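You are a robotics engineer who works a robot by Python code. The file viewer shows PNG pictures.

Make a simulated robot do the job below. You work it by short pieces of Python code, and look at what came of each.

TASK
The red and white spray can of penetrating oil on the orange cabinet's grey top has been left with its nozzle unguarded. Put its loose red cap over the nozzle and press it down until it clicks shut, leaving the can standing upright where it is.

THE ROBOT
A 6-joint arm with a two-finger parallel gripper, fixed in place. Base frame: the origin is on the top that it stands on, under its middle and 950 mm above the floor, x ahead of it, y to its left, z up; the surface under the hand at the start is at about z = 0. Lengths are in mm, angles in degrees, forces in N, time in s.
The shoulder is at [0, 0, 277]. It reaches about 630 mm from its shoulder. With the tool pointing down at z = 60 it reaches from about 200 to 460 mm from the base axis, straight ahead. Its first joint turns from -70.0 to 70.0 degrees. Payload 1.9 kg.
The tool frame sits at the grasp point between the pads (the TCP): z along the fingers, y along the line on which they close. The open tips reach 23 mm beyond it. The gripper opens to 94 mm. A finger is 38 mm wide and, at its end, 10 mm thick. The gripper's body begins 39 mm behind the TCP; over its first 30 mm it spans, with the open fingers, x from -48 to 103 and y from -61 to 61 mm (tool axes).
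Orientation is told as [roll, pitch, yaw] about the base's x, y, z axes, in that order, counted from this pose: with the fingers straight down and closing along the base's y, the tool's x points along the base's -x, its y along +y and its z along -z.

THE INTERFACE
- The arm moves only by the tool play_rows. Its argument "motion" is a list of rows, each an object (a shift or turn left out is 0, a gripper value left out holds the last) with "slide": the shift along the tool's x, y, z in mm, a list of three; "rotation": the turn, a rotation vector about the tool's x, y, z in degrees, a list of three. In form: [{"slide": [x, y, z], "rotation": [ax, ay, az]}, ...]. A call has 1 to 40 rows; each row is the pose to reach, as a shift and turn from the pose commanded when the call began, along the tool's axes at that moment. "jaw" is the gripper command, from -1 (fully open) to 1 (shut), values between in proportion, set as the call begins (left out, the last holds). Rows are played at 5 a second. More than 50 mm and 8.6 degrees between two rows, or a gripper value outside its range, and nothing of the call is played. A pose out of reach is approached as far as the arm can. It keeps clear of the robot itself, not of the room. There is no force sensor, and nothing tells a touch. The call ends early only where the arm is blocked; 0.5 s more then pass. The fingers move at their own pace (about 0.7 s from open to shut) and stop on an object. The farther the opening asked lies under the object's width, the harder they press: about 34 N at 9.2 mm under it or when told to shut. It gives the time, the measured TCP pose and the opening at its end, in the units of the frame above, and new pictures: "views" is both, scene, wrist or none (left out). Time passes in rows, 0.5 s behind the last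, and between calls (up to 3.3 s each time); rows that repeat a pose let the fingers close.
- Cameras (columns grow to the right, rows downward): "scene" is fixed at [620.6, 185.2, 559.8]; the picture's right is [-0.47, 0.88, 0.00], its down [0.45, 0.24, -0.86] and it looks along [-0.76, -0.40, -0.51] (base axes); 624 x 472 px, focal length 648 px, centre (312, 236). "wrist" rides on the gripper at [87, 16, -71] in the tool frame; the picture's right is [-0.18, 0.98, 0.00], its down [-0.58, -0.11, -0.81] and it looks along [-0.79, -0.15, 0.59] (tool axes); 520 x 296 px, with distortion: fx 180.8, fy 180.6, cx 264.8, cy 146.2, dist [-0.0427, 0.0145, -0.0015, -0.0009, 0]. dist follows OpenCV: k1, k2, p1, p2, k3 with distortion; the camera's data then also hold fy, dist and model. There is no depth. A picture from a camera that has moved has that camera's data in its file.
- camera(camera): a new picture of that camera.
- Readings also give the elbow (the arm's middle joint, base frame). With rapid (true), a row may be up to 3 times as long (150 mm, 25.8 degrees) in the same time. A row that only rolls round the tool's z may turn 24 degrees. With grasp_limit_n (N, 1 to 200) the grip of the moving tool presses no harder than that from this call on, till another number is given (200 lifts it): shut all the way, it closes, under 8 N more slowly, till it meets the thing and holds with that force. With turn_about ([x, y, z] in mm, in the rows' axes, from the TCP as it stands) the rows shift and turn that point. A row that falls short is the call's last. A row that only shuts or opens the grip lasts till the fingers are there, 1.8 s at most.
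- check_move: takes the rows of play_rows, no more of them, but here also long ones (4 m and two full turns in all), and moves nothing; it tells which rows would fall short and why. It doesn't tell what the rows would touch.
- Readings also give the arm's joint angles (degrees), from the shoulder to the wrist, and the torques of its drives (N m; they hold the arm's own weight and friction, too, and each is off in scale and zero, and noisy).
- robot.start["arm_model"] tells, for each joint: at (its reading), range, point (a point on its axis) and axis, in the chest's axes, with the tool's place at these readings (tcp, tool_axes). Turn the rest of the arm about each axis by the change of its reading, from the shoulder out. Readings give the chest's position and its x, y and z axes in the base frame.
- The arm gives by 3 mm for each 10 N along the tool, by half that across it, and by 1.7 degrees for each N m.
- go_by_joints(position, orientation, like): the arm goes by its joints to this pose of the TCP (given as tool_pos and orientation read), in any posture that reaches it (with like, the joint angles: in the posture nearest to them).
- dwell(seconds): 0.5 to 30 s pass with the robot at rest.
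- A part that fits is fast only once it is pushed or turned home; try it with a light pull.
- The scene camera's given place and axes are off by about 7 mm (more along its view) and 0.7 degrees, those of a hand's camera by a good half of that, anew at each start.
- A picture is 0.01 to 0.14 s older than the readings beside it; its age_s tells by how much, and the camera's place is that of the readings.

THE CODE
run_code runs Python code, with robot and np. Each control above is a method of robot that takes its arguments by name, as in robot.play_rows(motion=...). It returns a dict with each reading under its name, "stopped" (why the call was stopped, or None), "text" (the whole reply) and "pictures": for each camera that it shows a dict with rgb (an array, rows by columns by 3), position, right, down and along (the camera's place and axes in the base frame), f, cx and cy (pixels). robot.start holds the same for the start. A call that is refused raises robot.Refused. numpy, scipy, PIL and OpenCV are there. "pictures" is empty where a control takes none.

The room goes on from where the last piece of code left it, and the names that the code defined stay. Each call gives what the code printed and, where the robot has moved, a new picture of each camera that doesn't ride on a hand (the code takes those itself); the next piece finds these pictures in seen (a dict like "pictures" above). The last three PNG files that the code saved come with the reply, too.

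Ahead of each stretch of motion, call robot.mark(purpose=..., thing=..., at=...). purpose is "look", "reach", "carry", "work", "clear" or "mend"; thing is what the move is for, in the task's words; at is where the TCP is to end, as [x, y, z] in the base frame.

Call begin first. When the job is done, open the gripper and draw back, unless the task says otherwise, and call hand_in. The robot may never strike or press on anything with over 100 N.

Request:
begin()

```text
The code runs in /workdir/runs/start0.
time_s: 0.0
tool_pos: [181.9, -206.9, 365.9]
orientation: [-0.1, 0.0, 0.0]
gripper_width: 94.0
joint angles: [48.5, 10.8, 0.0, 83.9, -32.2, 102.9, -80.7]
joint torques: [-0.21, -4.51, -0.11, -4.02, 0.01, 0.05, 0.02]
elbow: [46.6, -52.4, 527.3]
chest position: [0.1, -0.4, 277.7]
chest axes: [[1.0, 0.0002, 0.0], [-0.0002, 1.0, 0.0], [0.0, 0.0, 1.0]]
at 0 s; pictures: scene
```

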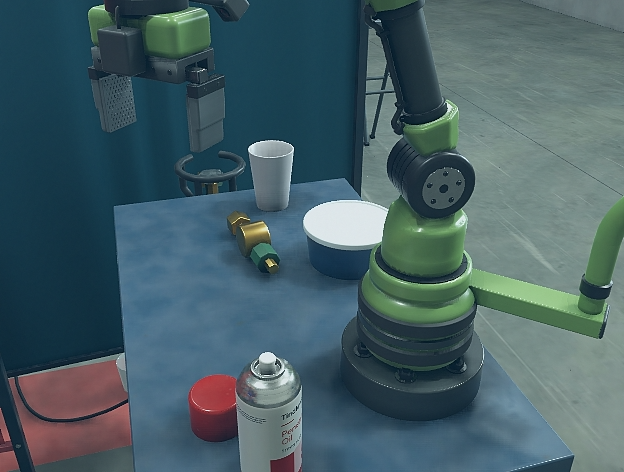

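```python
import numpy as np, cv2
from PIL import Image
s=robot.start
print({k:v for k,v in s.items() if k not in('pictures',)})
for k,p in s['pictures'].items():
    print(k,{a:b for a,b in p.items() if a!='rgb'})
r=robot.camera(camera='wrist')
print(r['text'])
pw=r['pictures']['wrist']; print({a:b for a,b in pw.items() if a!='rgb'})
Image.fromarray(pw['rgb']).resize((1560,888),Image.LANCZOS).save('w0.png')
ps=s['pictures']['scene']
Image.fromarray(ps['rgb']).resize((1248,944),Image.LANCZOS).save('s0.png')
Image.fromarray(ps['rgb'][330:472,170:330]).resize((1120,994),Image.BICUBIC).save('s0c.png')
```

```text
{'stopped': None, 'text': 'time_s: 0.0\ntool_pos: [181.9, -206.9, 365.9]\norientation: [-0.1, 0.0, 0.0]\ngripper_width: 94.0\njoint angles: [48.5, 10.8, 0.0, 83.9, -32.2, 102.9, -80.7]\njoint torques: [-0.21, -4.51, -0.11, -4.02, 0.01, 0.05, 0.02]\nelbow: [46.6, -52.4, 527.3]\nchest position: [0.1, -0.4, 277.7]\nchest axes: [[1.0, 0.0002, 0.0], [-0.0002, 1.0, 0.0], [0.0, 0.0, 1.0]]', 'time_s': 0.0, 'tool_pos': [181.9, -206.9, 365.9], 'orientation': [-0.1, 0.0, 0.0], 'gripper_width': 94.0, 'joint angles': [48.5, 10.8, 0.0, 83.9, -32.2, 102.9, -80.7], 'joint torques': [-0.21, -4.51, -0.11, -4.02, 0.01, 0.05, 0.02], 'elbow': [46.6, -52.4, 527.3], 'chest position': [0.1, -0.4, 277.7], 'chest axes': [[1.0, 0.0002, 0.0], [-0.0002, 1.0, 0.0], [0.0, 0.0, 1.0]], 'arm_model': {'at': [48.53, 10.81, 0.0, 83.89, -32.17, 102.92, -80.66], 'range': [[-68.0, 68.0], [-84.0, 118.0], [0.0, 0.0], [2.0, 147.0], [-164.0, 164.0], [-164.0, 164.0], [-172.0, 172.0]], 'point': [[0.0, 0.0, -107.0], [0.0, 0.0, 0.0], [9.6, -10.9, 75.9], [47.8, -54.1, 248.5], [91.9, -104.0, 267.4], [182.7, -206.8, 256.1], [182.7, -206.8, 196.1]], 'axis': [[0.0, 0.0, -1.0], [0.7493, 0.6622, 0.0], [0.0, 0.0, 0.0],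 [0.7493, 0.6622, 0.0], [0.66, -0.7468, -0.082], [0.8543, 0.1402, -0.5006], [-0.0003, -0.0009, -1.0]], 'slides': [False, False, False, False, False, False, False], 'tcp': [182.7, -206.9, 89.1], 'tool_axes': [[-1.0, -0.0001, 0.0003], [-0.0001, 1.0, -0.0009], [-0.0003, -0.0009, -1.0]]}}
scene {'position': array([620.6, 185.2, 559.8]), 'right': array([-0.4671,  0.8842,  0.    ]), 'down': array([ 0.447 ,  0.2362, -0.8628]), 'along': array([-0.7629, -0.403 , -0.5056]), 'f': 648.4, 'cx': 312.0, 'cy': 236.0, 'age_s': 0.105}
wrist {'position': array([  96.3, -189.6,  436.5]), 'right': array([ 0.184 ,  0.983 , -0.0025]), 'down': array([ 0.5813, -0.1067,  0.8067]), 'along': array([ 0.7927, -0.1498, -0.591 ]), 'f': 180.8, 'cx': 264.8, 'cy': 146.2, 'fy': 180.6, 'dist': array([-0.0427,  0.0145, -0.0015, -0.0009,  0.    ]), 'model': 'radial', 'age_s': 0.043}
taken
{'position': array([  96.3, -189.6,  436.5]), 'right': array([ 0.184 ,  0.983 , -0.0025]), 'down': array([ 0.5813, -0.1067,  0.8067]), 'along': array([ 0.7927, -0.1498, -0.591 ]), 'f': 180.8, 'cx': 264.8, 'cy': 146.2, 'fy': 180.6, 'dist': array([-0.0427,  0.0145, -0.0015, -0.0009,  0.    ]), 'model': 'radial', 'age_s': 0.043}
at 0 s; pictures: w0.png, s0.png, s0c.png
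```

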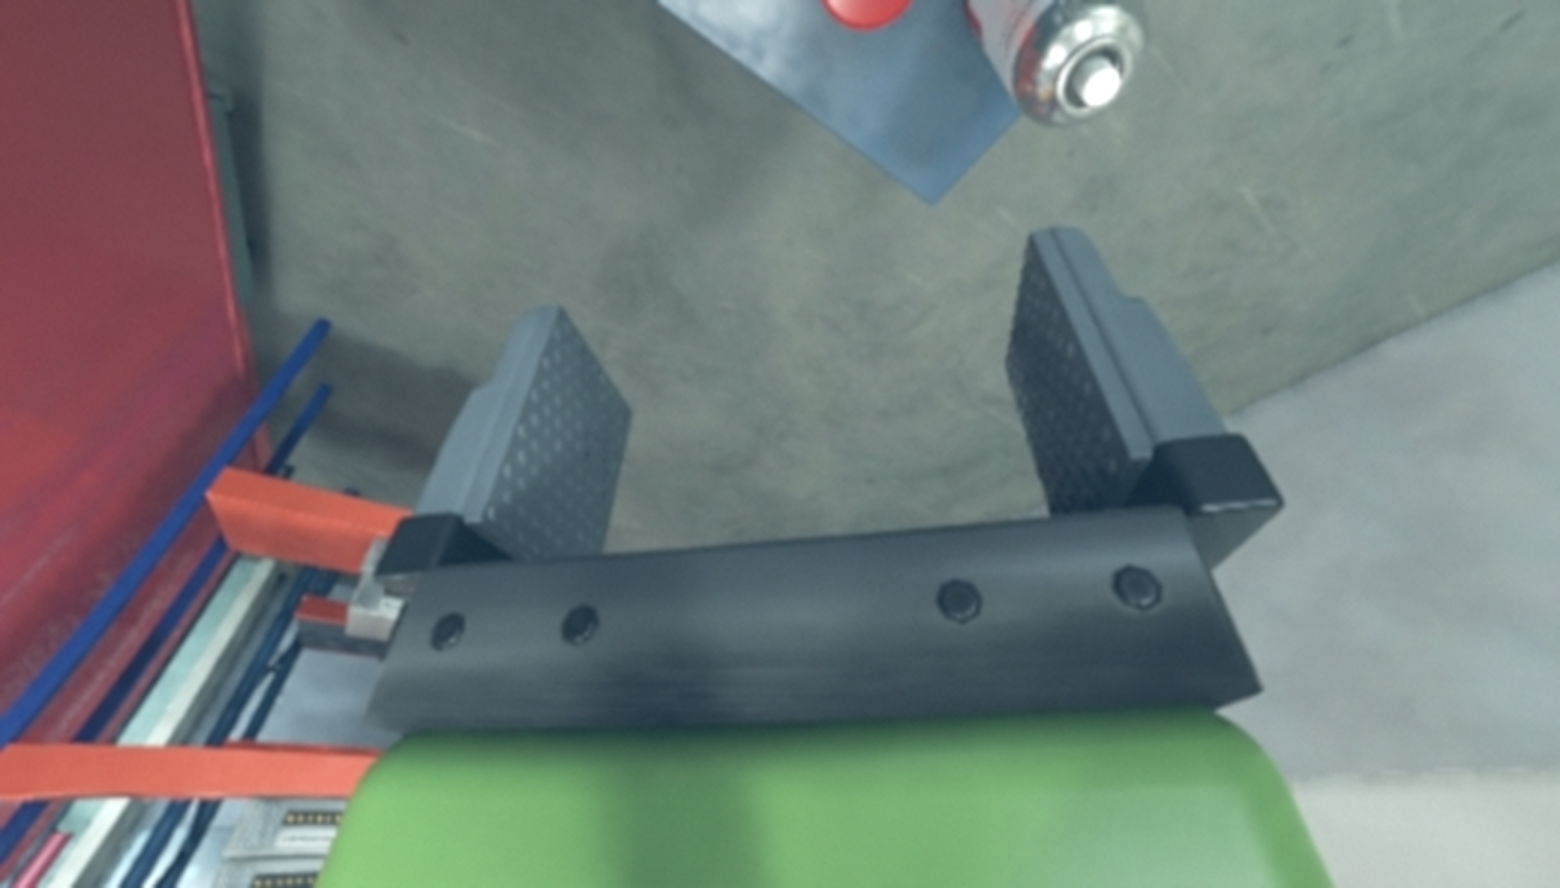

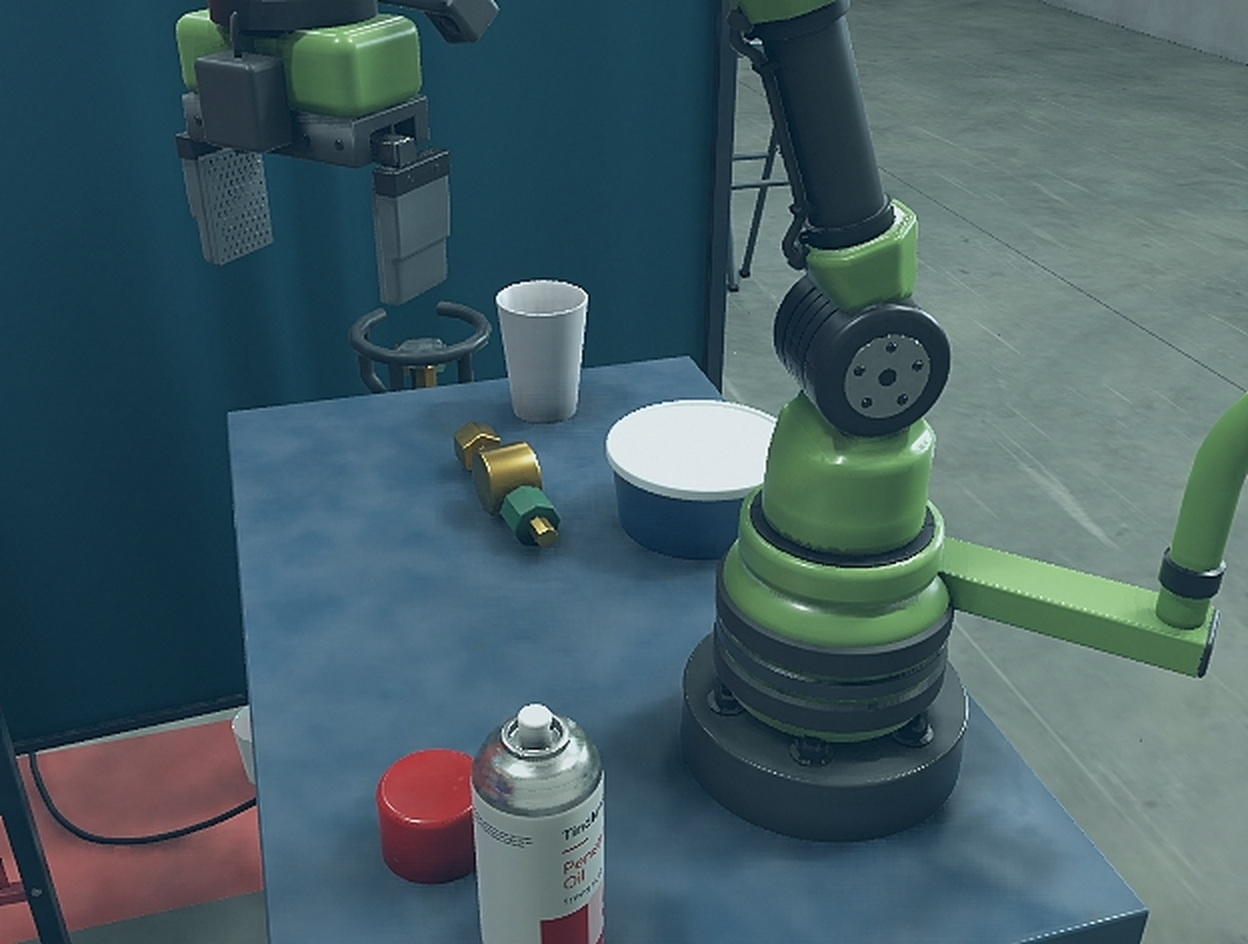

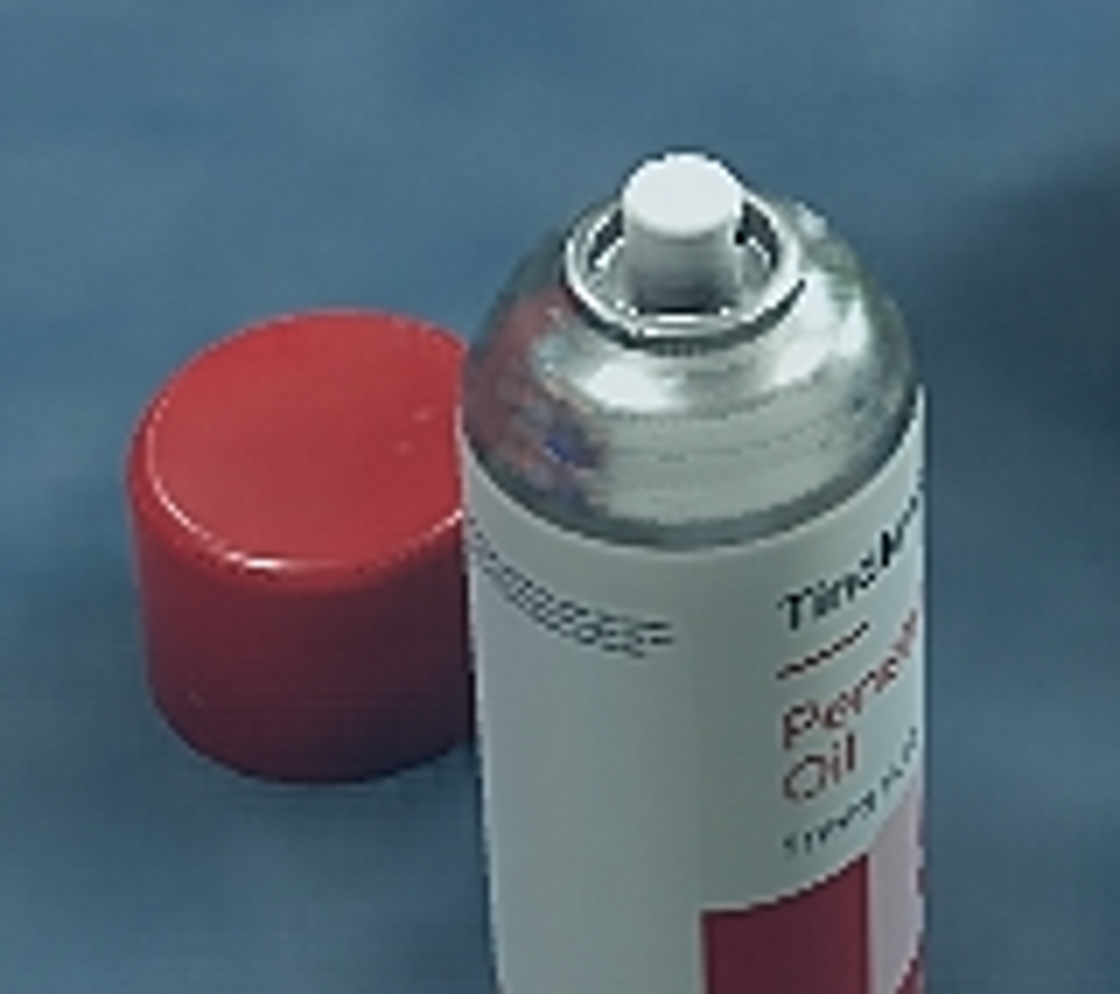

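```python
from scipy.spatial.transform import Rotation as Rot
from scipy.optimize import least_squares
def ray(p,u,v):
    if 'dist' in p:
        K=np.array([[p['f'],0,p['cx']],[0,p['fy'],p['cy']],[0,0,1]])
        x,y=cv2.undistortPointsIter(np.array([[[u,v]]],float),K,np.array(p['dist']),None,None,(3,100,1e-9))[0,0]
    else:
        x,y=(u-p['cx'])/p['f'],(v-p['cy'])/p['f']
    d=x*np.array(p['right'])+y*np.array(p['down'])+np.array(p['along'])
    return np.array(p['position'],float),d/np.linalg.norm(d)
def proj(p,X):
    X=np.atleast_2d(X)-np.array(p['position'])
    x=X@p['right'];y=X@p['down'];z=X@p['along']
    x=x/z;y=y/z
    if 'dist' in p:
        k1,k2,p1,p2,k3=p['dist'];r2=x*x+y*y;g=1+k1*r2+k2*r2*r2+k3*r2**3
        x,y=x*g+2*p1*x*y+p2*(r2+2*x*x),y*g+p1*(r2+2*y*y)+2*p2*x*y
    return np.c_[x*p['f']+p['cx'],y*p.get('fy',p['f'])+p['cy']]
def onz(p,u,v,z):
    o,d=ray(p,u,v);return o+d*(z-o[2])/d[2]
def tri(rs):
    A=np.zeros((3,3));b=np.zeros(3)
    for o,d in rs:
        M=np.eye(3)-np.outer(d,d);A+=M;b+=M@o
    X=np.linalg.solve(A,b)
    return X,[np.linalg.norm(np.cross(X-o,d)) for o,d in rs]
print('nozzle',tri([ray(ps,170+683/7-.5,330+195/7-.5),ray(pw,1098/3-.5,85/3-.5)]))
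print('cap bottom front',onz(ps,170+320/7-.5,330+782/7-.5,0))
for z in (30,40,50):
    print(z,onz(ps,170+315/7-.5,330+440/7-.5,z),onz(pw,867/3,0,z),onz(pw,867/3,10,z))
print('corner',onz(pw,932/3,205/3,0))
for uv in [(114,205),(344,178),(573,455),(134,471)]:
    print(onz(ps,*uv,0))
print(proj(ps,[[0,0,0],[0,0,277],[181.9,-206.9,365.9],[181.9,-206.9-47,365.9-23],[181.9,-206.9+47,365.9-23]])*2)
```

```text
nozzle (array([224.6307127 , -69.94855879, 152.60666403]), [np.float64(1.6704181717438666), np.float64(1.670418171743917)])
cap bottom front [ 223.9701082  -145.66571387    0.        ]
30 [ 186.40791437 -170.39575045   30.        ] [ 205.62834152 -165.91814931   30.        ] [ 221.14743903 -167.20184101   30.        ]
40 [ 194.60331048 -163.68386388   40.        ] [ 202.93883742 -166.50072866   40.        ] [ 218.07616131 -167.75284123   40.        ]
50 [ 202.79870658 -156.97197731   50.        ] [ 200.24933332 -167.08330802   50.        ] [ 215.0048836  -168.30384145   50.        ]
corner [ 368.2718044  -120.82469543    0.        ]
[-152.92672623 -639.76081562    0.        ]
[-458.61593226 -311.97109353    0.        ]
[ 58.74161069 208.16333232   0.        ]
[ 297.25178593 -197.98057011    0.        ]
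[[820.79722661 724.52241759]
 [860.67956491 327.22340009]
 [312.76509967 205.4644068 ]
 [241.33936819 236.82714408]
 [401.23559358 270.90830481]]
at 0 s; pictures: none, as the robot has not moved
```

```python
R0=np.diag([-1.,1,-1])
def Rof(o): return Rot.from_euler('xyz',o,degrees=True).as_matrix()@R0
cmd={'p':np.array([182.3,-207.0,366.2]),'R':Rof([0,0,0])}
def rows_to(poses):
    out=[]
    for p,R in poses:
        out.append({'slide':[float(x) for x in cmd['R'].T@(np.array(p)-cmd['p'])],
                    'rotation':[float(x) for x in Rot.from_matrix(cmd['R'].T@R).as_rotvec(degrees=True)]})
    return out
log=[]
def play(poses,**kw):
    r=robot.play_rows(motion=rows_to(poses),**kw)
    cmd['p']=np.array(poses[-1][0],float);cmd['R']=poses[-1][1]
    log.append(r);print(r['text']);print('stopped',r['stopped'],'cmd',cmd['p'])
    return r
def ease(n):
    t=np.arange(1,n+1)/n;return 0.5-0.5*np.cos(np.pi*t)
def circ(c,r,z,n=90):
    a=np.linspace(0,2*np.pi,n);return np.c_[c[0]+r*np.cos(a),c[1]+r*np.sin(a),np.full(n,z)]
def overlay(p,curves,box,k,name):
    x0,y0,x1,y1=box
    im=np.array(Image.fromarray(p['rgb'][y0:y1,x0:x1]).resize(((x1-x0)*k,(y1-y0)*k),Image.BICUBIC)).copy()
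    for c in curves:
        uv=(proj(p,c)-[x0,y0]+.5)*k-.5
        for q in uv: cv2.circle(im,(int(round(q[0])),int(round(q[1]))),1,(255,255,0),-1)
    Image.fromarray(im).save(name)
def c7(x,y): return (170+x/7-.5,330+y/7-.5)
# cap bottom circle
pts=np.array([onz(ps,*c7(*q),0)[:2] for q in [(152,690),(185,738),(240,770),(320,783),(400,771),(465,742)]])
f=least_squares(lambda x:np.hypot(*(pts-x[:2]).T)-x[2],[200,-160,28]);print(f.x,f.fun)
for z in (38,42,46):
    pts=np.array([onz(ps,*c7(*q),z)[:2] for q in [(128,470),(150,402),(200,349),(260,320),(330,309),(400,318),(460,343)]])
    f=least_squares(lambda x:np.hypot(*(pts-x[:2]).T)-x[2],[200,-160,28]);print(z,f.x,f.fun)
for z in (105,110,115,120):
    pts=np.array([onz(ps,*c7(*q),z)[:2] for q in [(460,415),(480,465),(530,510),(600,542),(680,551),(770,533),(850,492),(900,440),(921,385)]])
    f=least_squares(lambda x:np.hypot(*(pts-x[:2]).T)-x[2],[220,-70,28]);print(z,f.x,f.fun.std())
for tgt in ([([200,-163,170],Rof([0,0,75])),([200,-163,28],Rof([0,0,75])),([200,-163,200],Rof([0,0,75])),([225,-70,200],Rof([0,0,97])),([225,-70,130],Rof([0,0,97]))],):
    print(robot.check_move(motion=rows_to(tgt))['text'])
```

```text
[ 195.25170221 -160.71493958   32.66745328] [-0.04788355  0.04724744  0.0571071  -0.04154015 -0.07508708  0.06015623]
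38 [ 192.26652263 -164.99113976   30.00665309] [ 0.26196739 -0.5480574   0.08545041  0.36514993  0.08895565 -0.36755983
  0.11409385]
42 [ 195.55002941 -162.30665437   29.77662878] [ 0.25995932 -0.5438561   0.08479532  0.36235071  0.08827368 -0.36474221
  0.11321929]
46 [ 198.83353649 -159.62216863   29.54660478] [ 0.257951   -0.53965483  0.08414033  0.35955163  0.08759183 -0.36192457
  0.1123446 ]
105 [213.09495608 -79.90680681  32.80259303] 0.2957364053956112
110 [217.57500264 -76.99226413  32.44196653] 0.2924851256529278
115 [222.05504939 -74.07772134  32.08133988] 0.2892338459102248
120 [226.53509614 -71.16317858  31.72071326] 0.2859825661675371
every row is in reach
at 0 s; pictures: scene
```

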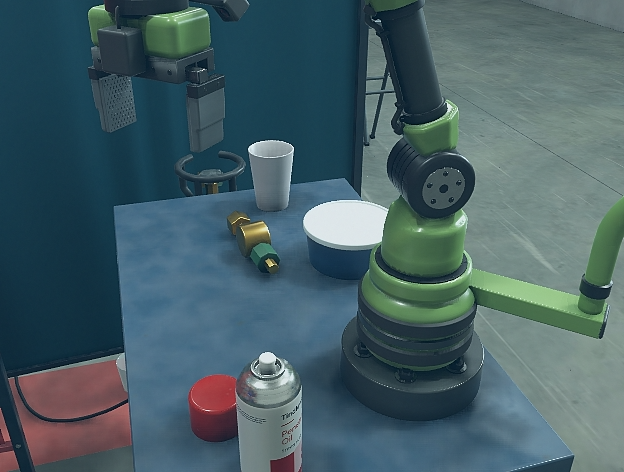

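```python
robot.mark(purpose='reach',thing='red cap',at=[196,-162,30])
p0=cmd['p'].copy();p1=np.array([196,-162,160.])
poses=[]
for e in ease(14):
    poses.append((p0+(p1-p0)*e,Rof([0,0,73*e])))
r1=play(poses,views='both')
pw1=r1['pictures']['wrist'];ps1=r1['pictures']['scene']
print({a:b for a,b in pw1.items() if a!='rgb'})
Image.fromarray(pw1['rgb']).resize((1560,888),Image.LANCZOS).save('w1.png')
Image.fromarray(ps1['rgb']).resize((1248,944),Image.LANCZOS).save('s1.png')
```

```text
time_s: 3.2
tool_pos: [195.6, -162.5, 159.5]
orientation: [0.0, 0.1, 73.1]
gripper_width: 94.0
joint angles: [39.5, 27.2, 0.0, 125.1, -8.3, 32.0, -120.6]
joint torques: [-0.21, -4.54, -0.2, -1.98, 0.08, -0.04, -0.06]
elbow: [106.9, -88.4, 497.2]
joints allow a turn about the tool's z of: [290.0, -50.0]
chest position: [0.1, -0.4, 277.7]
chest axes: [[1.0, 0.0, 0.0], [0.0, 1.0, 0.0], [0.0, 0.0, 1.0]]
stopped None cmd [ 196. -162.  160.]
{'position': array([ 156. , -240.2,  231.1]), 'right': array([-8.875e-01,  4.608e-01, -4.000e-04]), 'down': array([0.2731, 0.5268, 0.805 ]), 'along': array([ 0.3712,  0.7143, -0.5933]), 'f': 180.8, 'cx': 264.8, 'cy': 146.2, 'fy': 180.6, 'dist': array([-0.0427,  0.0145, -0.0015, -0.0009,  0.    ]), 'model': 'radial', 'age_s': 0.045}
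at 3 s; pictures: scene, w1.png, s1.png
```

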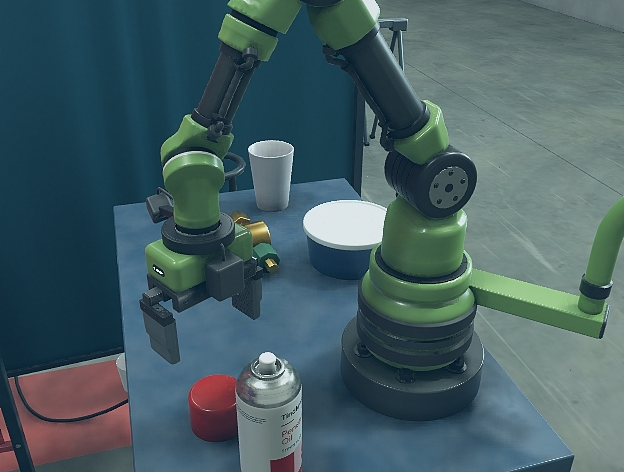

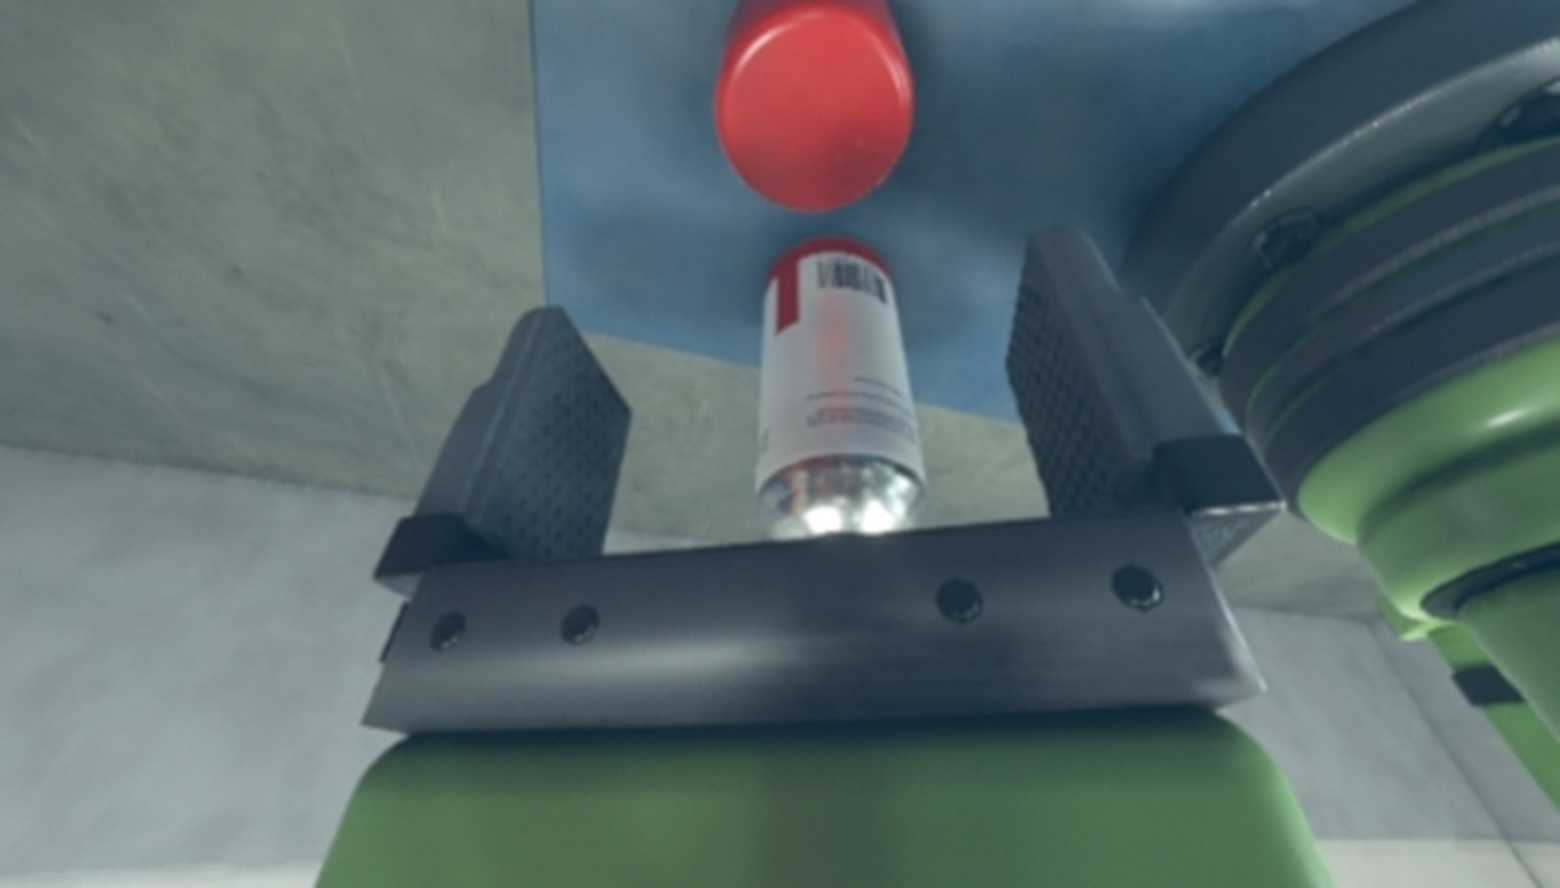

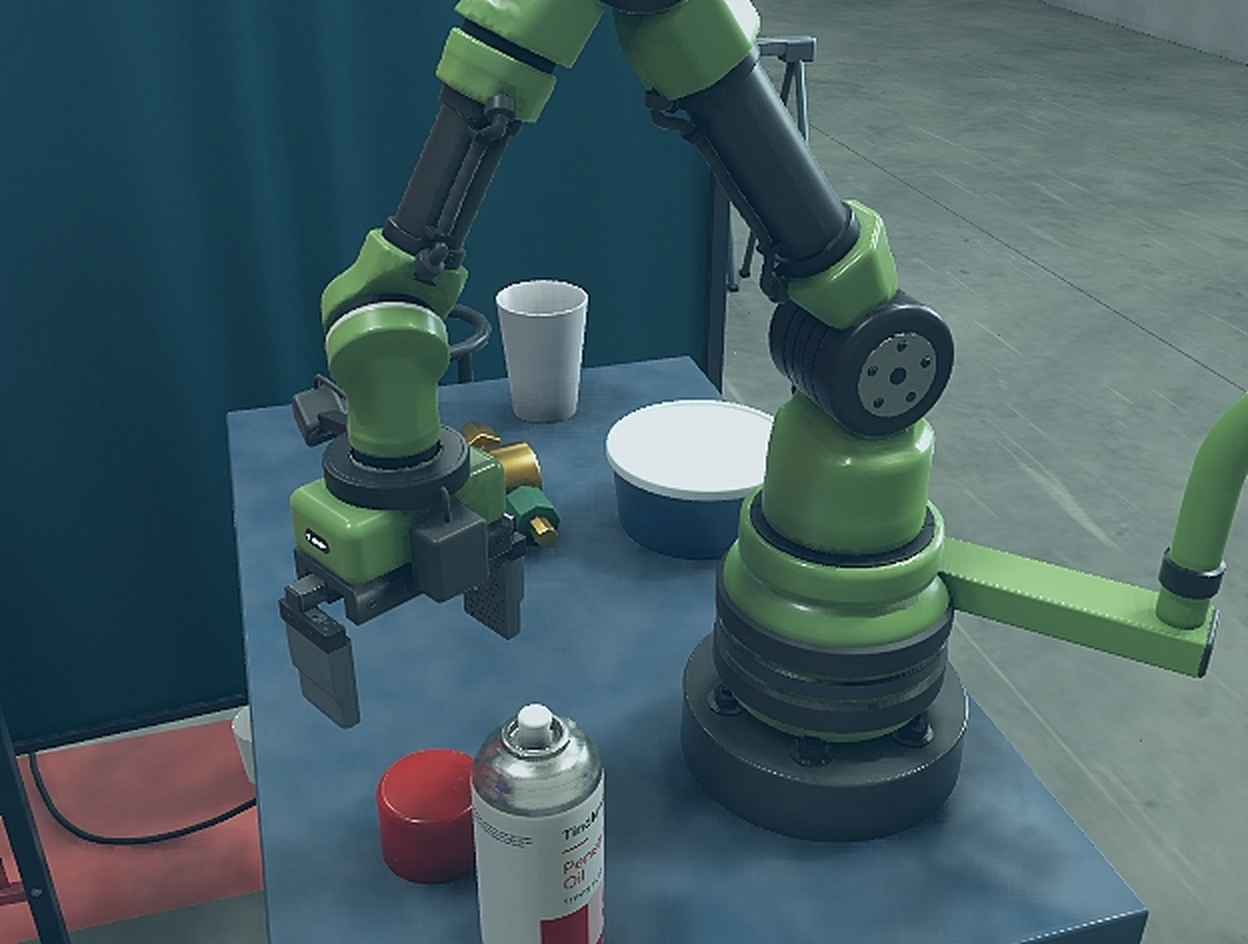

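```python
def toolpts(r,P): return np.array(r['tool_pos'])+np.atleast_2d(P)@Rof(r['orientation']).T
def seg(a,b,n=25): return np.linspace(a,b,n)
def fingers(w):
    L=[]
    for sg in (1,-1):
        y=sg*w/2
        L+= [seg([-19,y,23],[19,y,23]),seg([19,y,23],[19,y,-25]),seg([-19,y,23],[-19,y,-25]),
             seg([-19,y+sg*10,23],[19,y+sg*10,23]),seg([19,y,23],[19,y+sg*10,23],6),seg([-19,y,23],[-19,y+sg*10,23],6)]
    return np.vstack(L)
cap=[196,-162];can=[224.6,-71.5]
cur=[circ(cap,32,0),circ(cap,31,42),circ(can,32,0),circ(can,32,118),circ(can,8,153,30),toolpts(r1,fingers(94))]
overlay(pw1,cur,(150,0,400,190),6,'a.png')
overlay(ps1,cur,(130,270,320,472),6,'b.png')
cur[-1]=toolpts(s,fingers(94))
overlay(pw,cur,(250,0,400,90),8,'c.png')
```

```text
at 3 s; pictures: a.png, b.png, c.png
```

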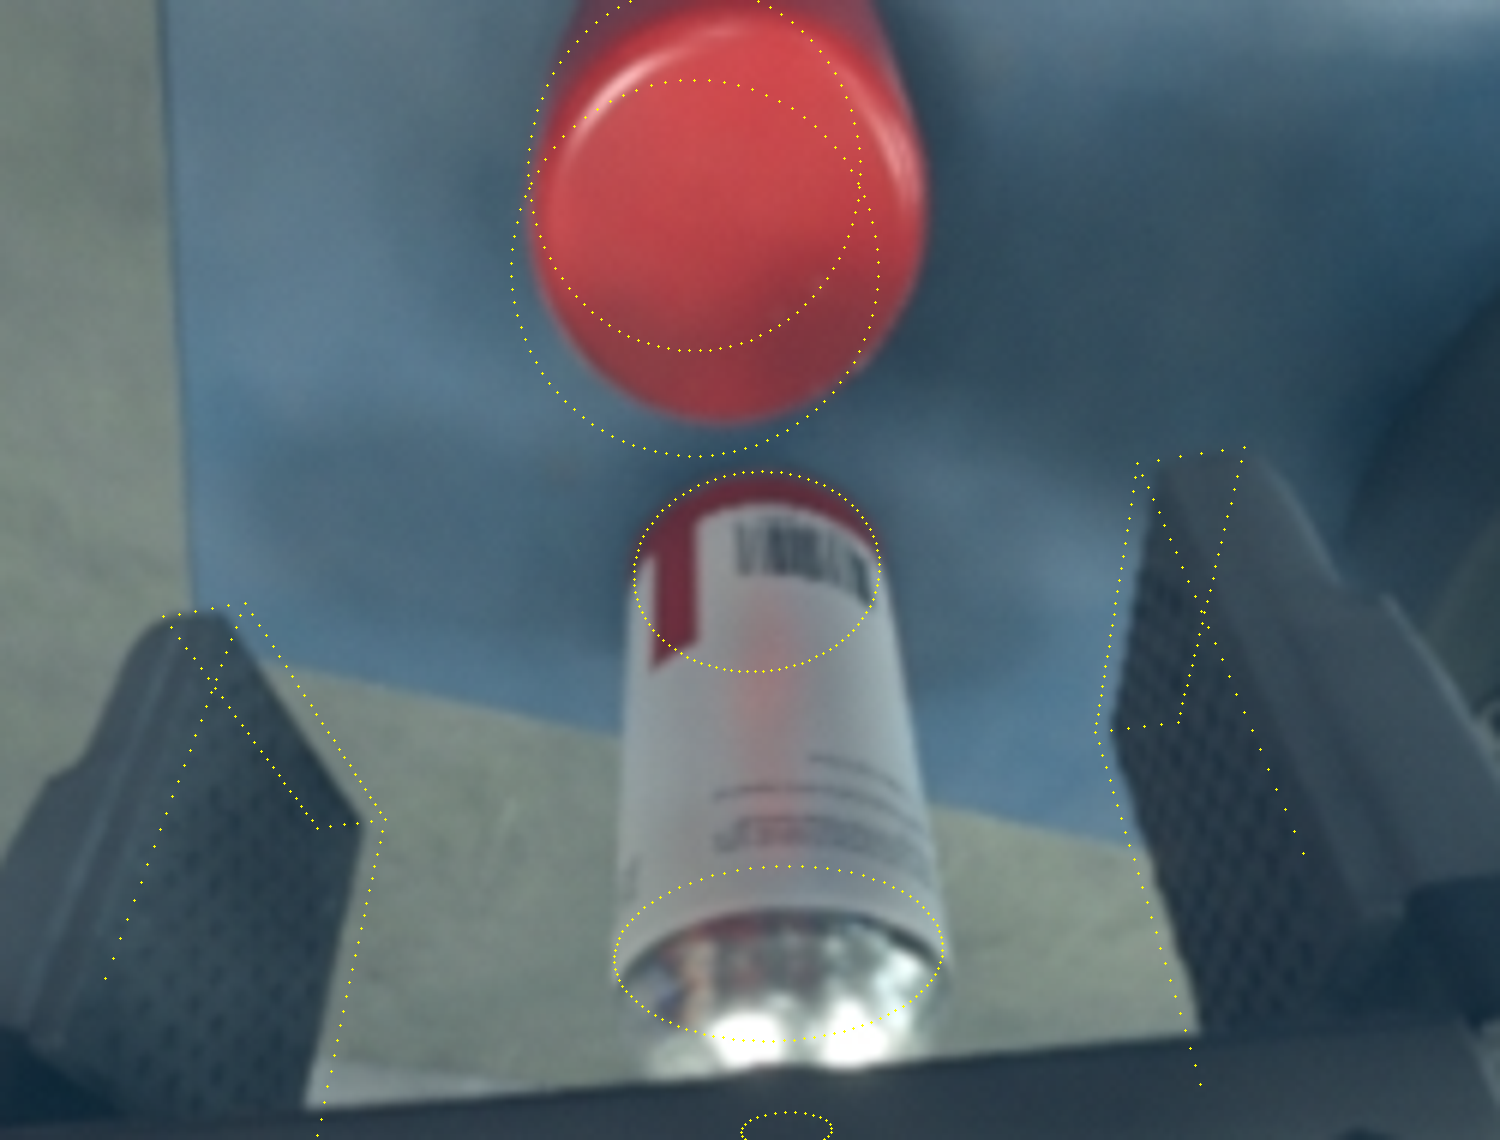

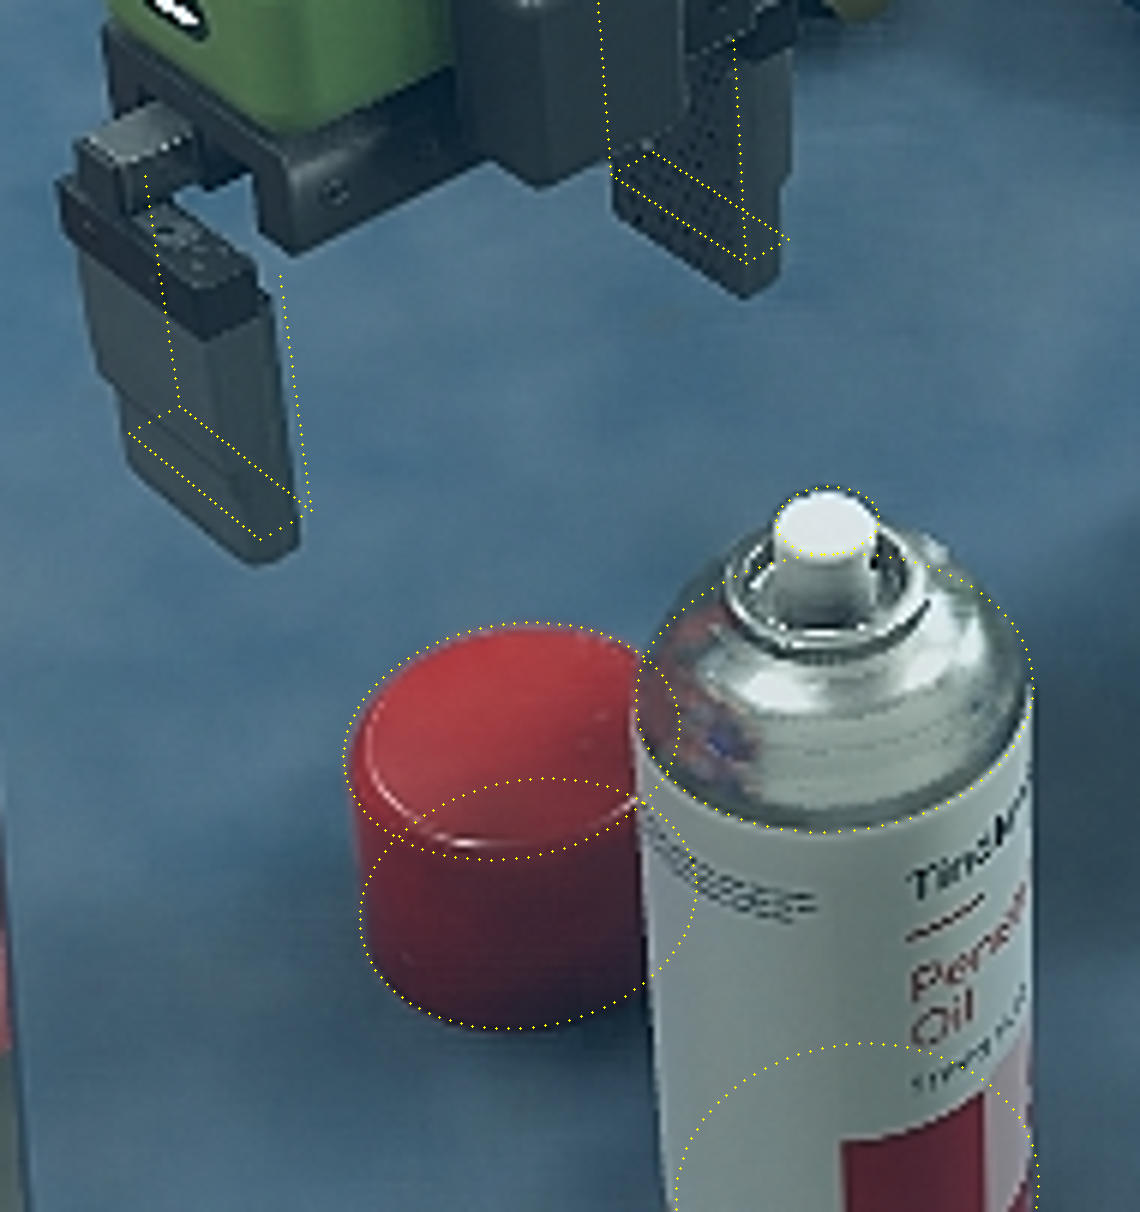

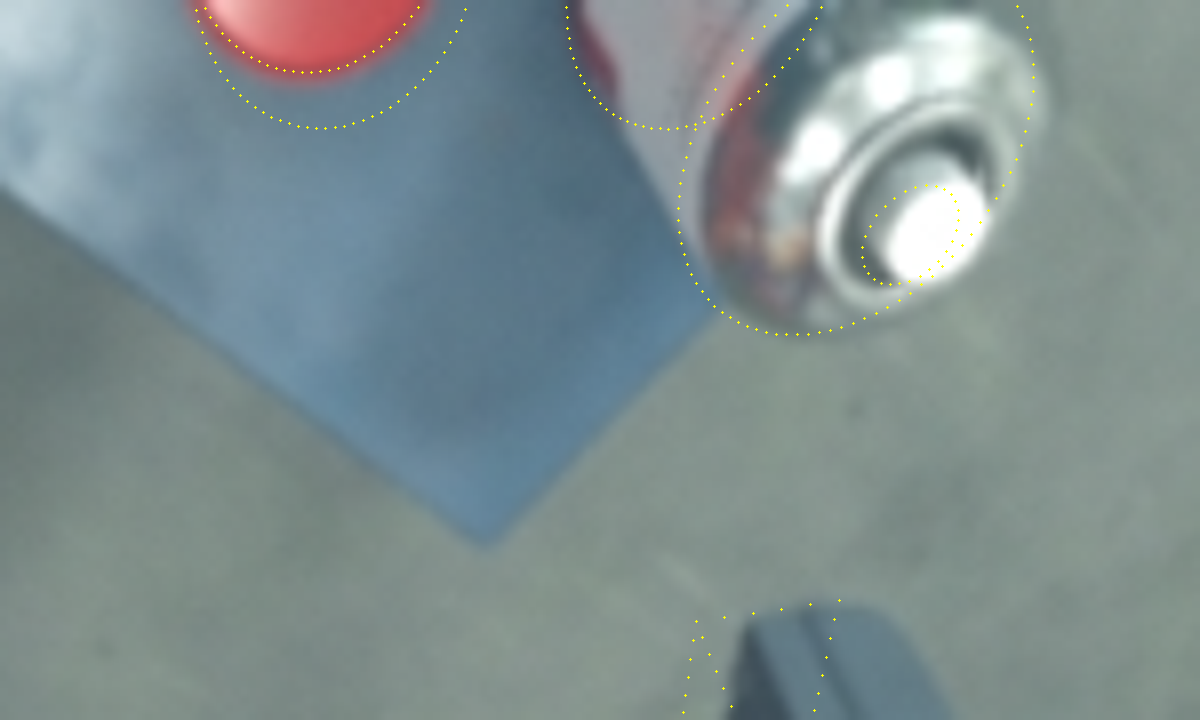

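```python
for r,p in ((s,pw),(r1,pw1)):
    R=Rof(r['orientation']);print(R.T@(p['position']-np.array(r['tool_pos'])),R.T@p['right'],R.T@p['down'],R.T@p['along'])
def crop(p,box,k,name,gam=1.0):
    x0,y0,x1,y1=box
    a=(255*(p['rgb'][y0:y1,x0:x1]/255.)**gam).astype(np.uint8)
    Image.fromarray(a).resize(((x1-x0)*k,(y1-y0)*k),Image.BICUBIC).save(name)
crop(ps,(80,40,240,165),8,'a.png',0.7)
crop(ps1,(130,270,280,380),8,'b.png',0.7)
crop(pw1,(150,0,400,190),6,'c.png',0.8)
```

```text
[ 85.6         17.17675347 -70.63008665] [-1.84000000e-01  9.83002866e-01  7.84338409e-04] [-0.5813     -0.10810779 -0.80651254] [-0.7927     -0.14876828  0.59126055]
[ 85.98105709  15.30225749 -71.45004365] [-1.82901922e-01  9.83127627e-01  8.07762099e-05] [-0.58203429 -0.10816387 -0.80601707] [-0.7923949  -0.14752063  0.59191791]
at 3 s; pictures: a.png, b.png, c.png
```

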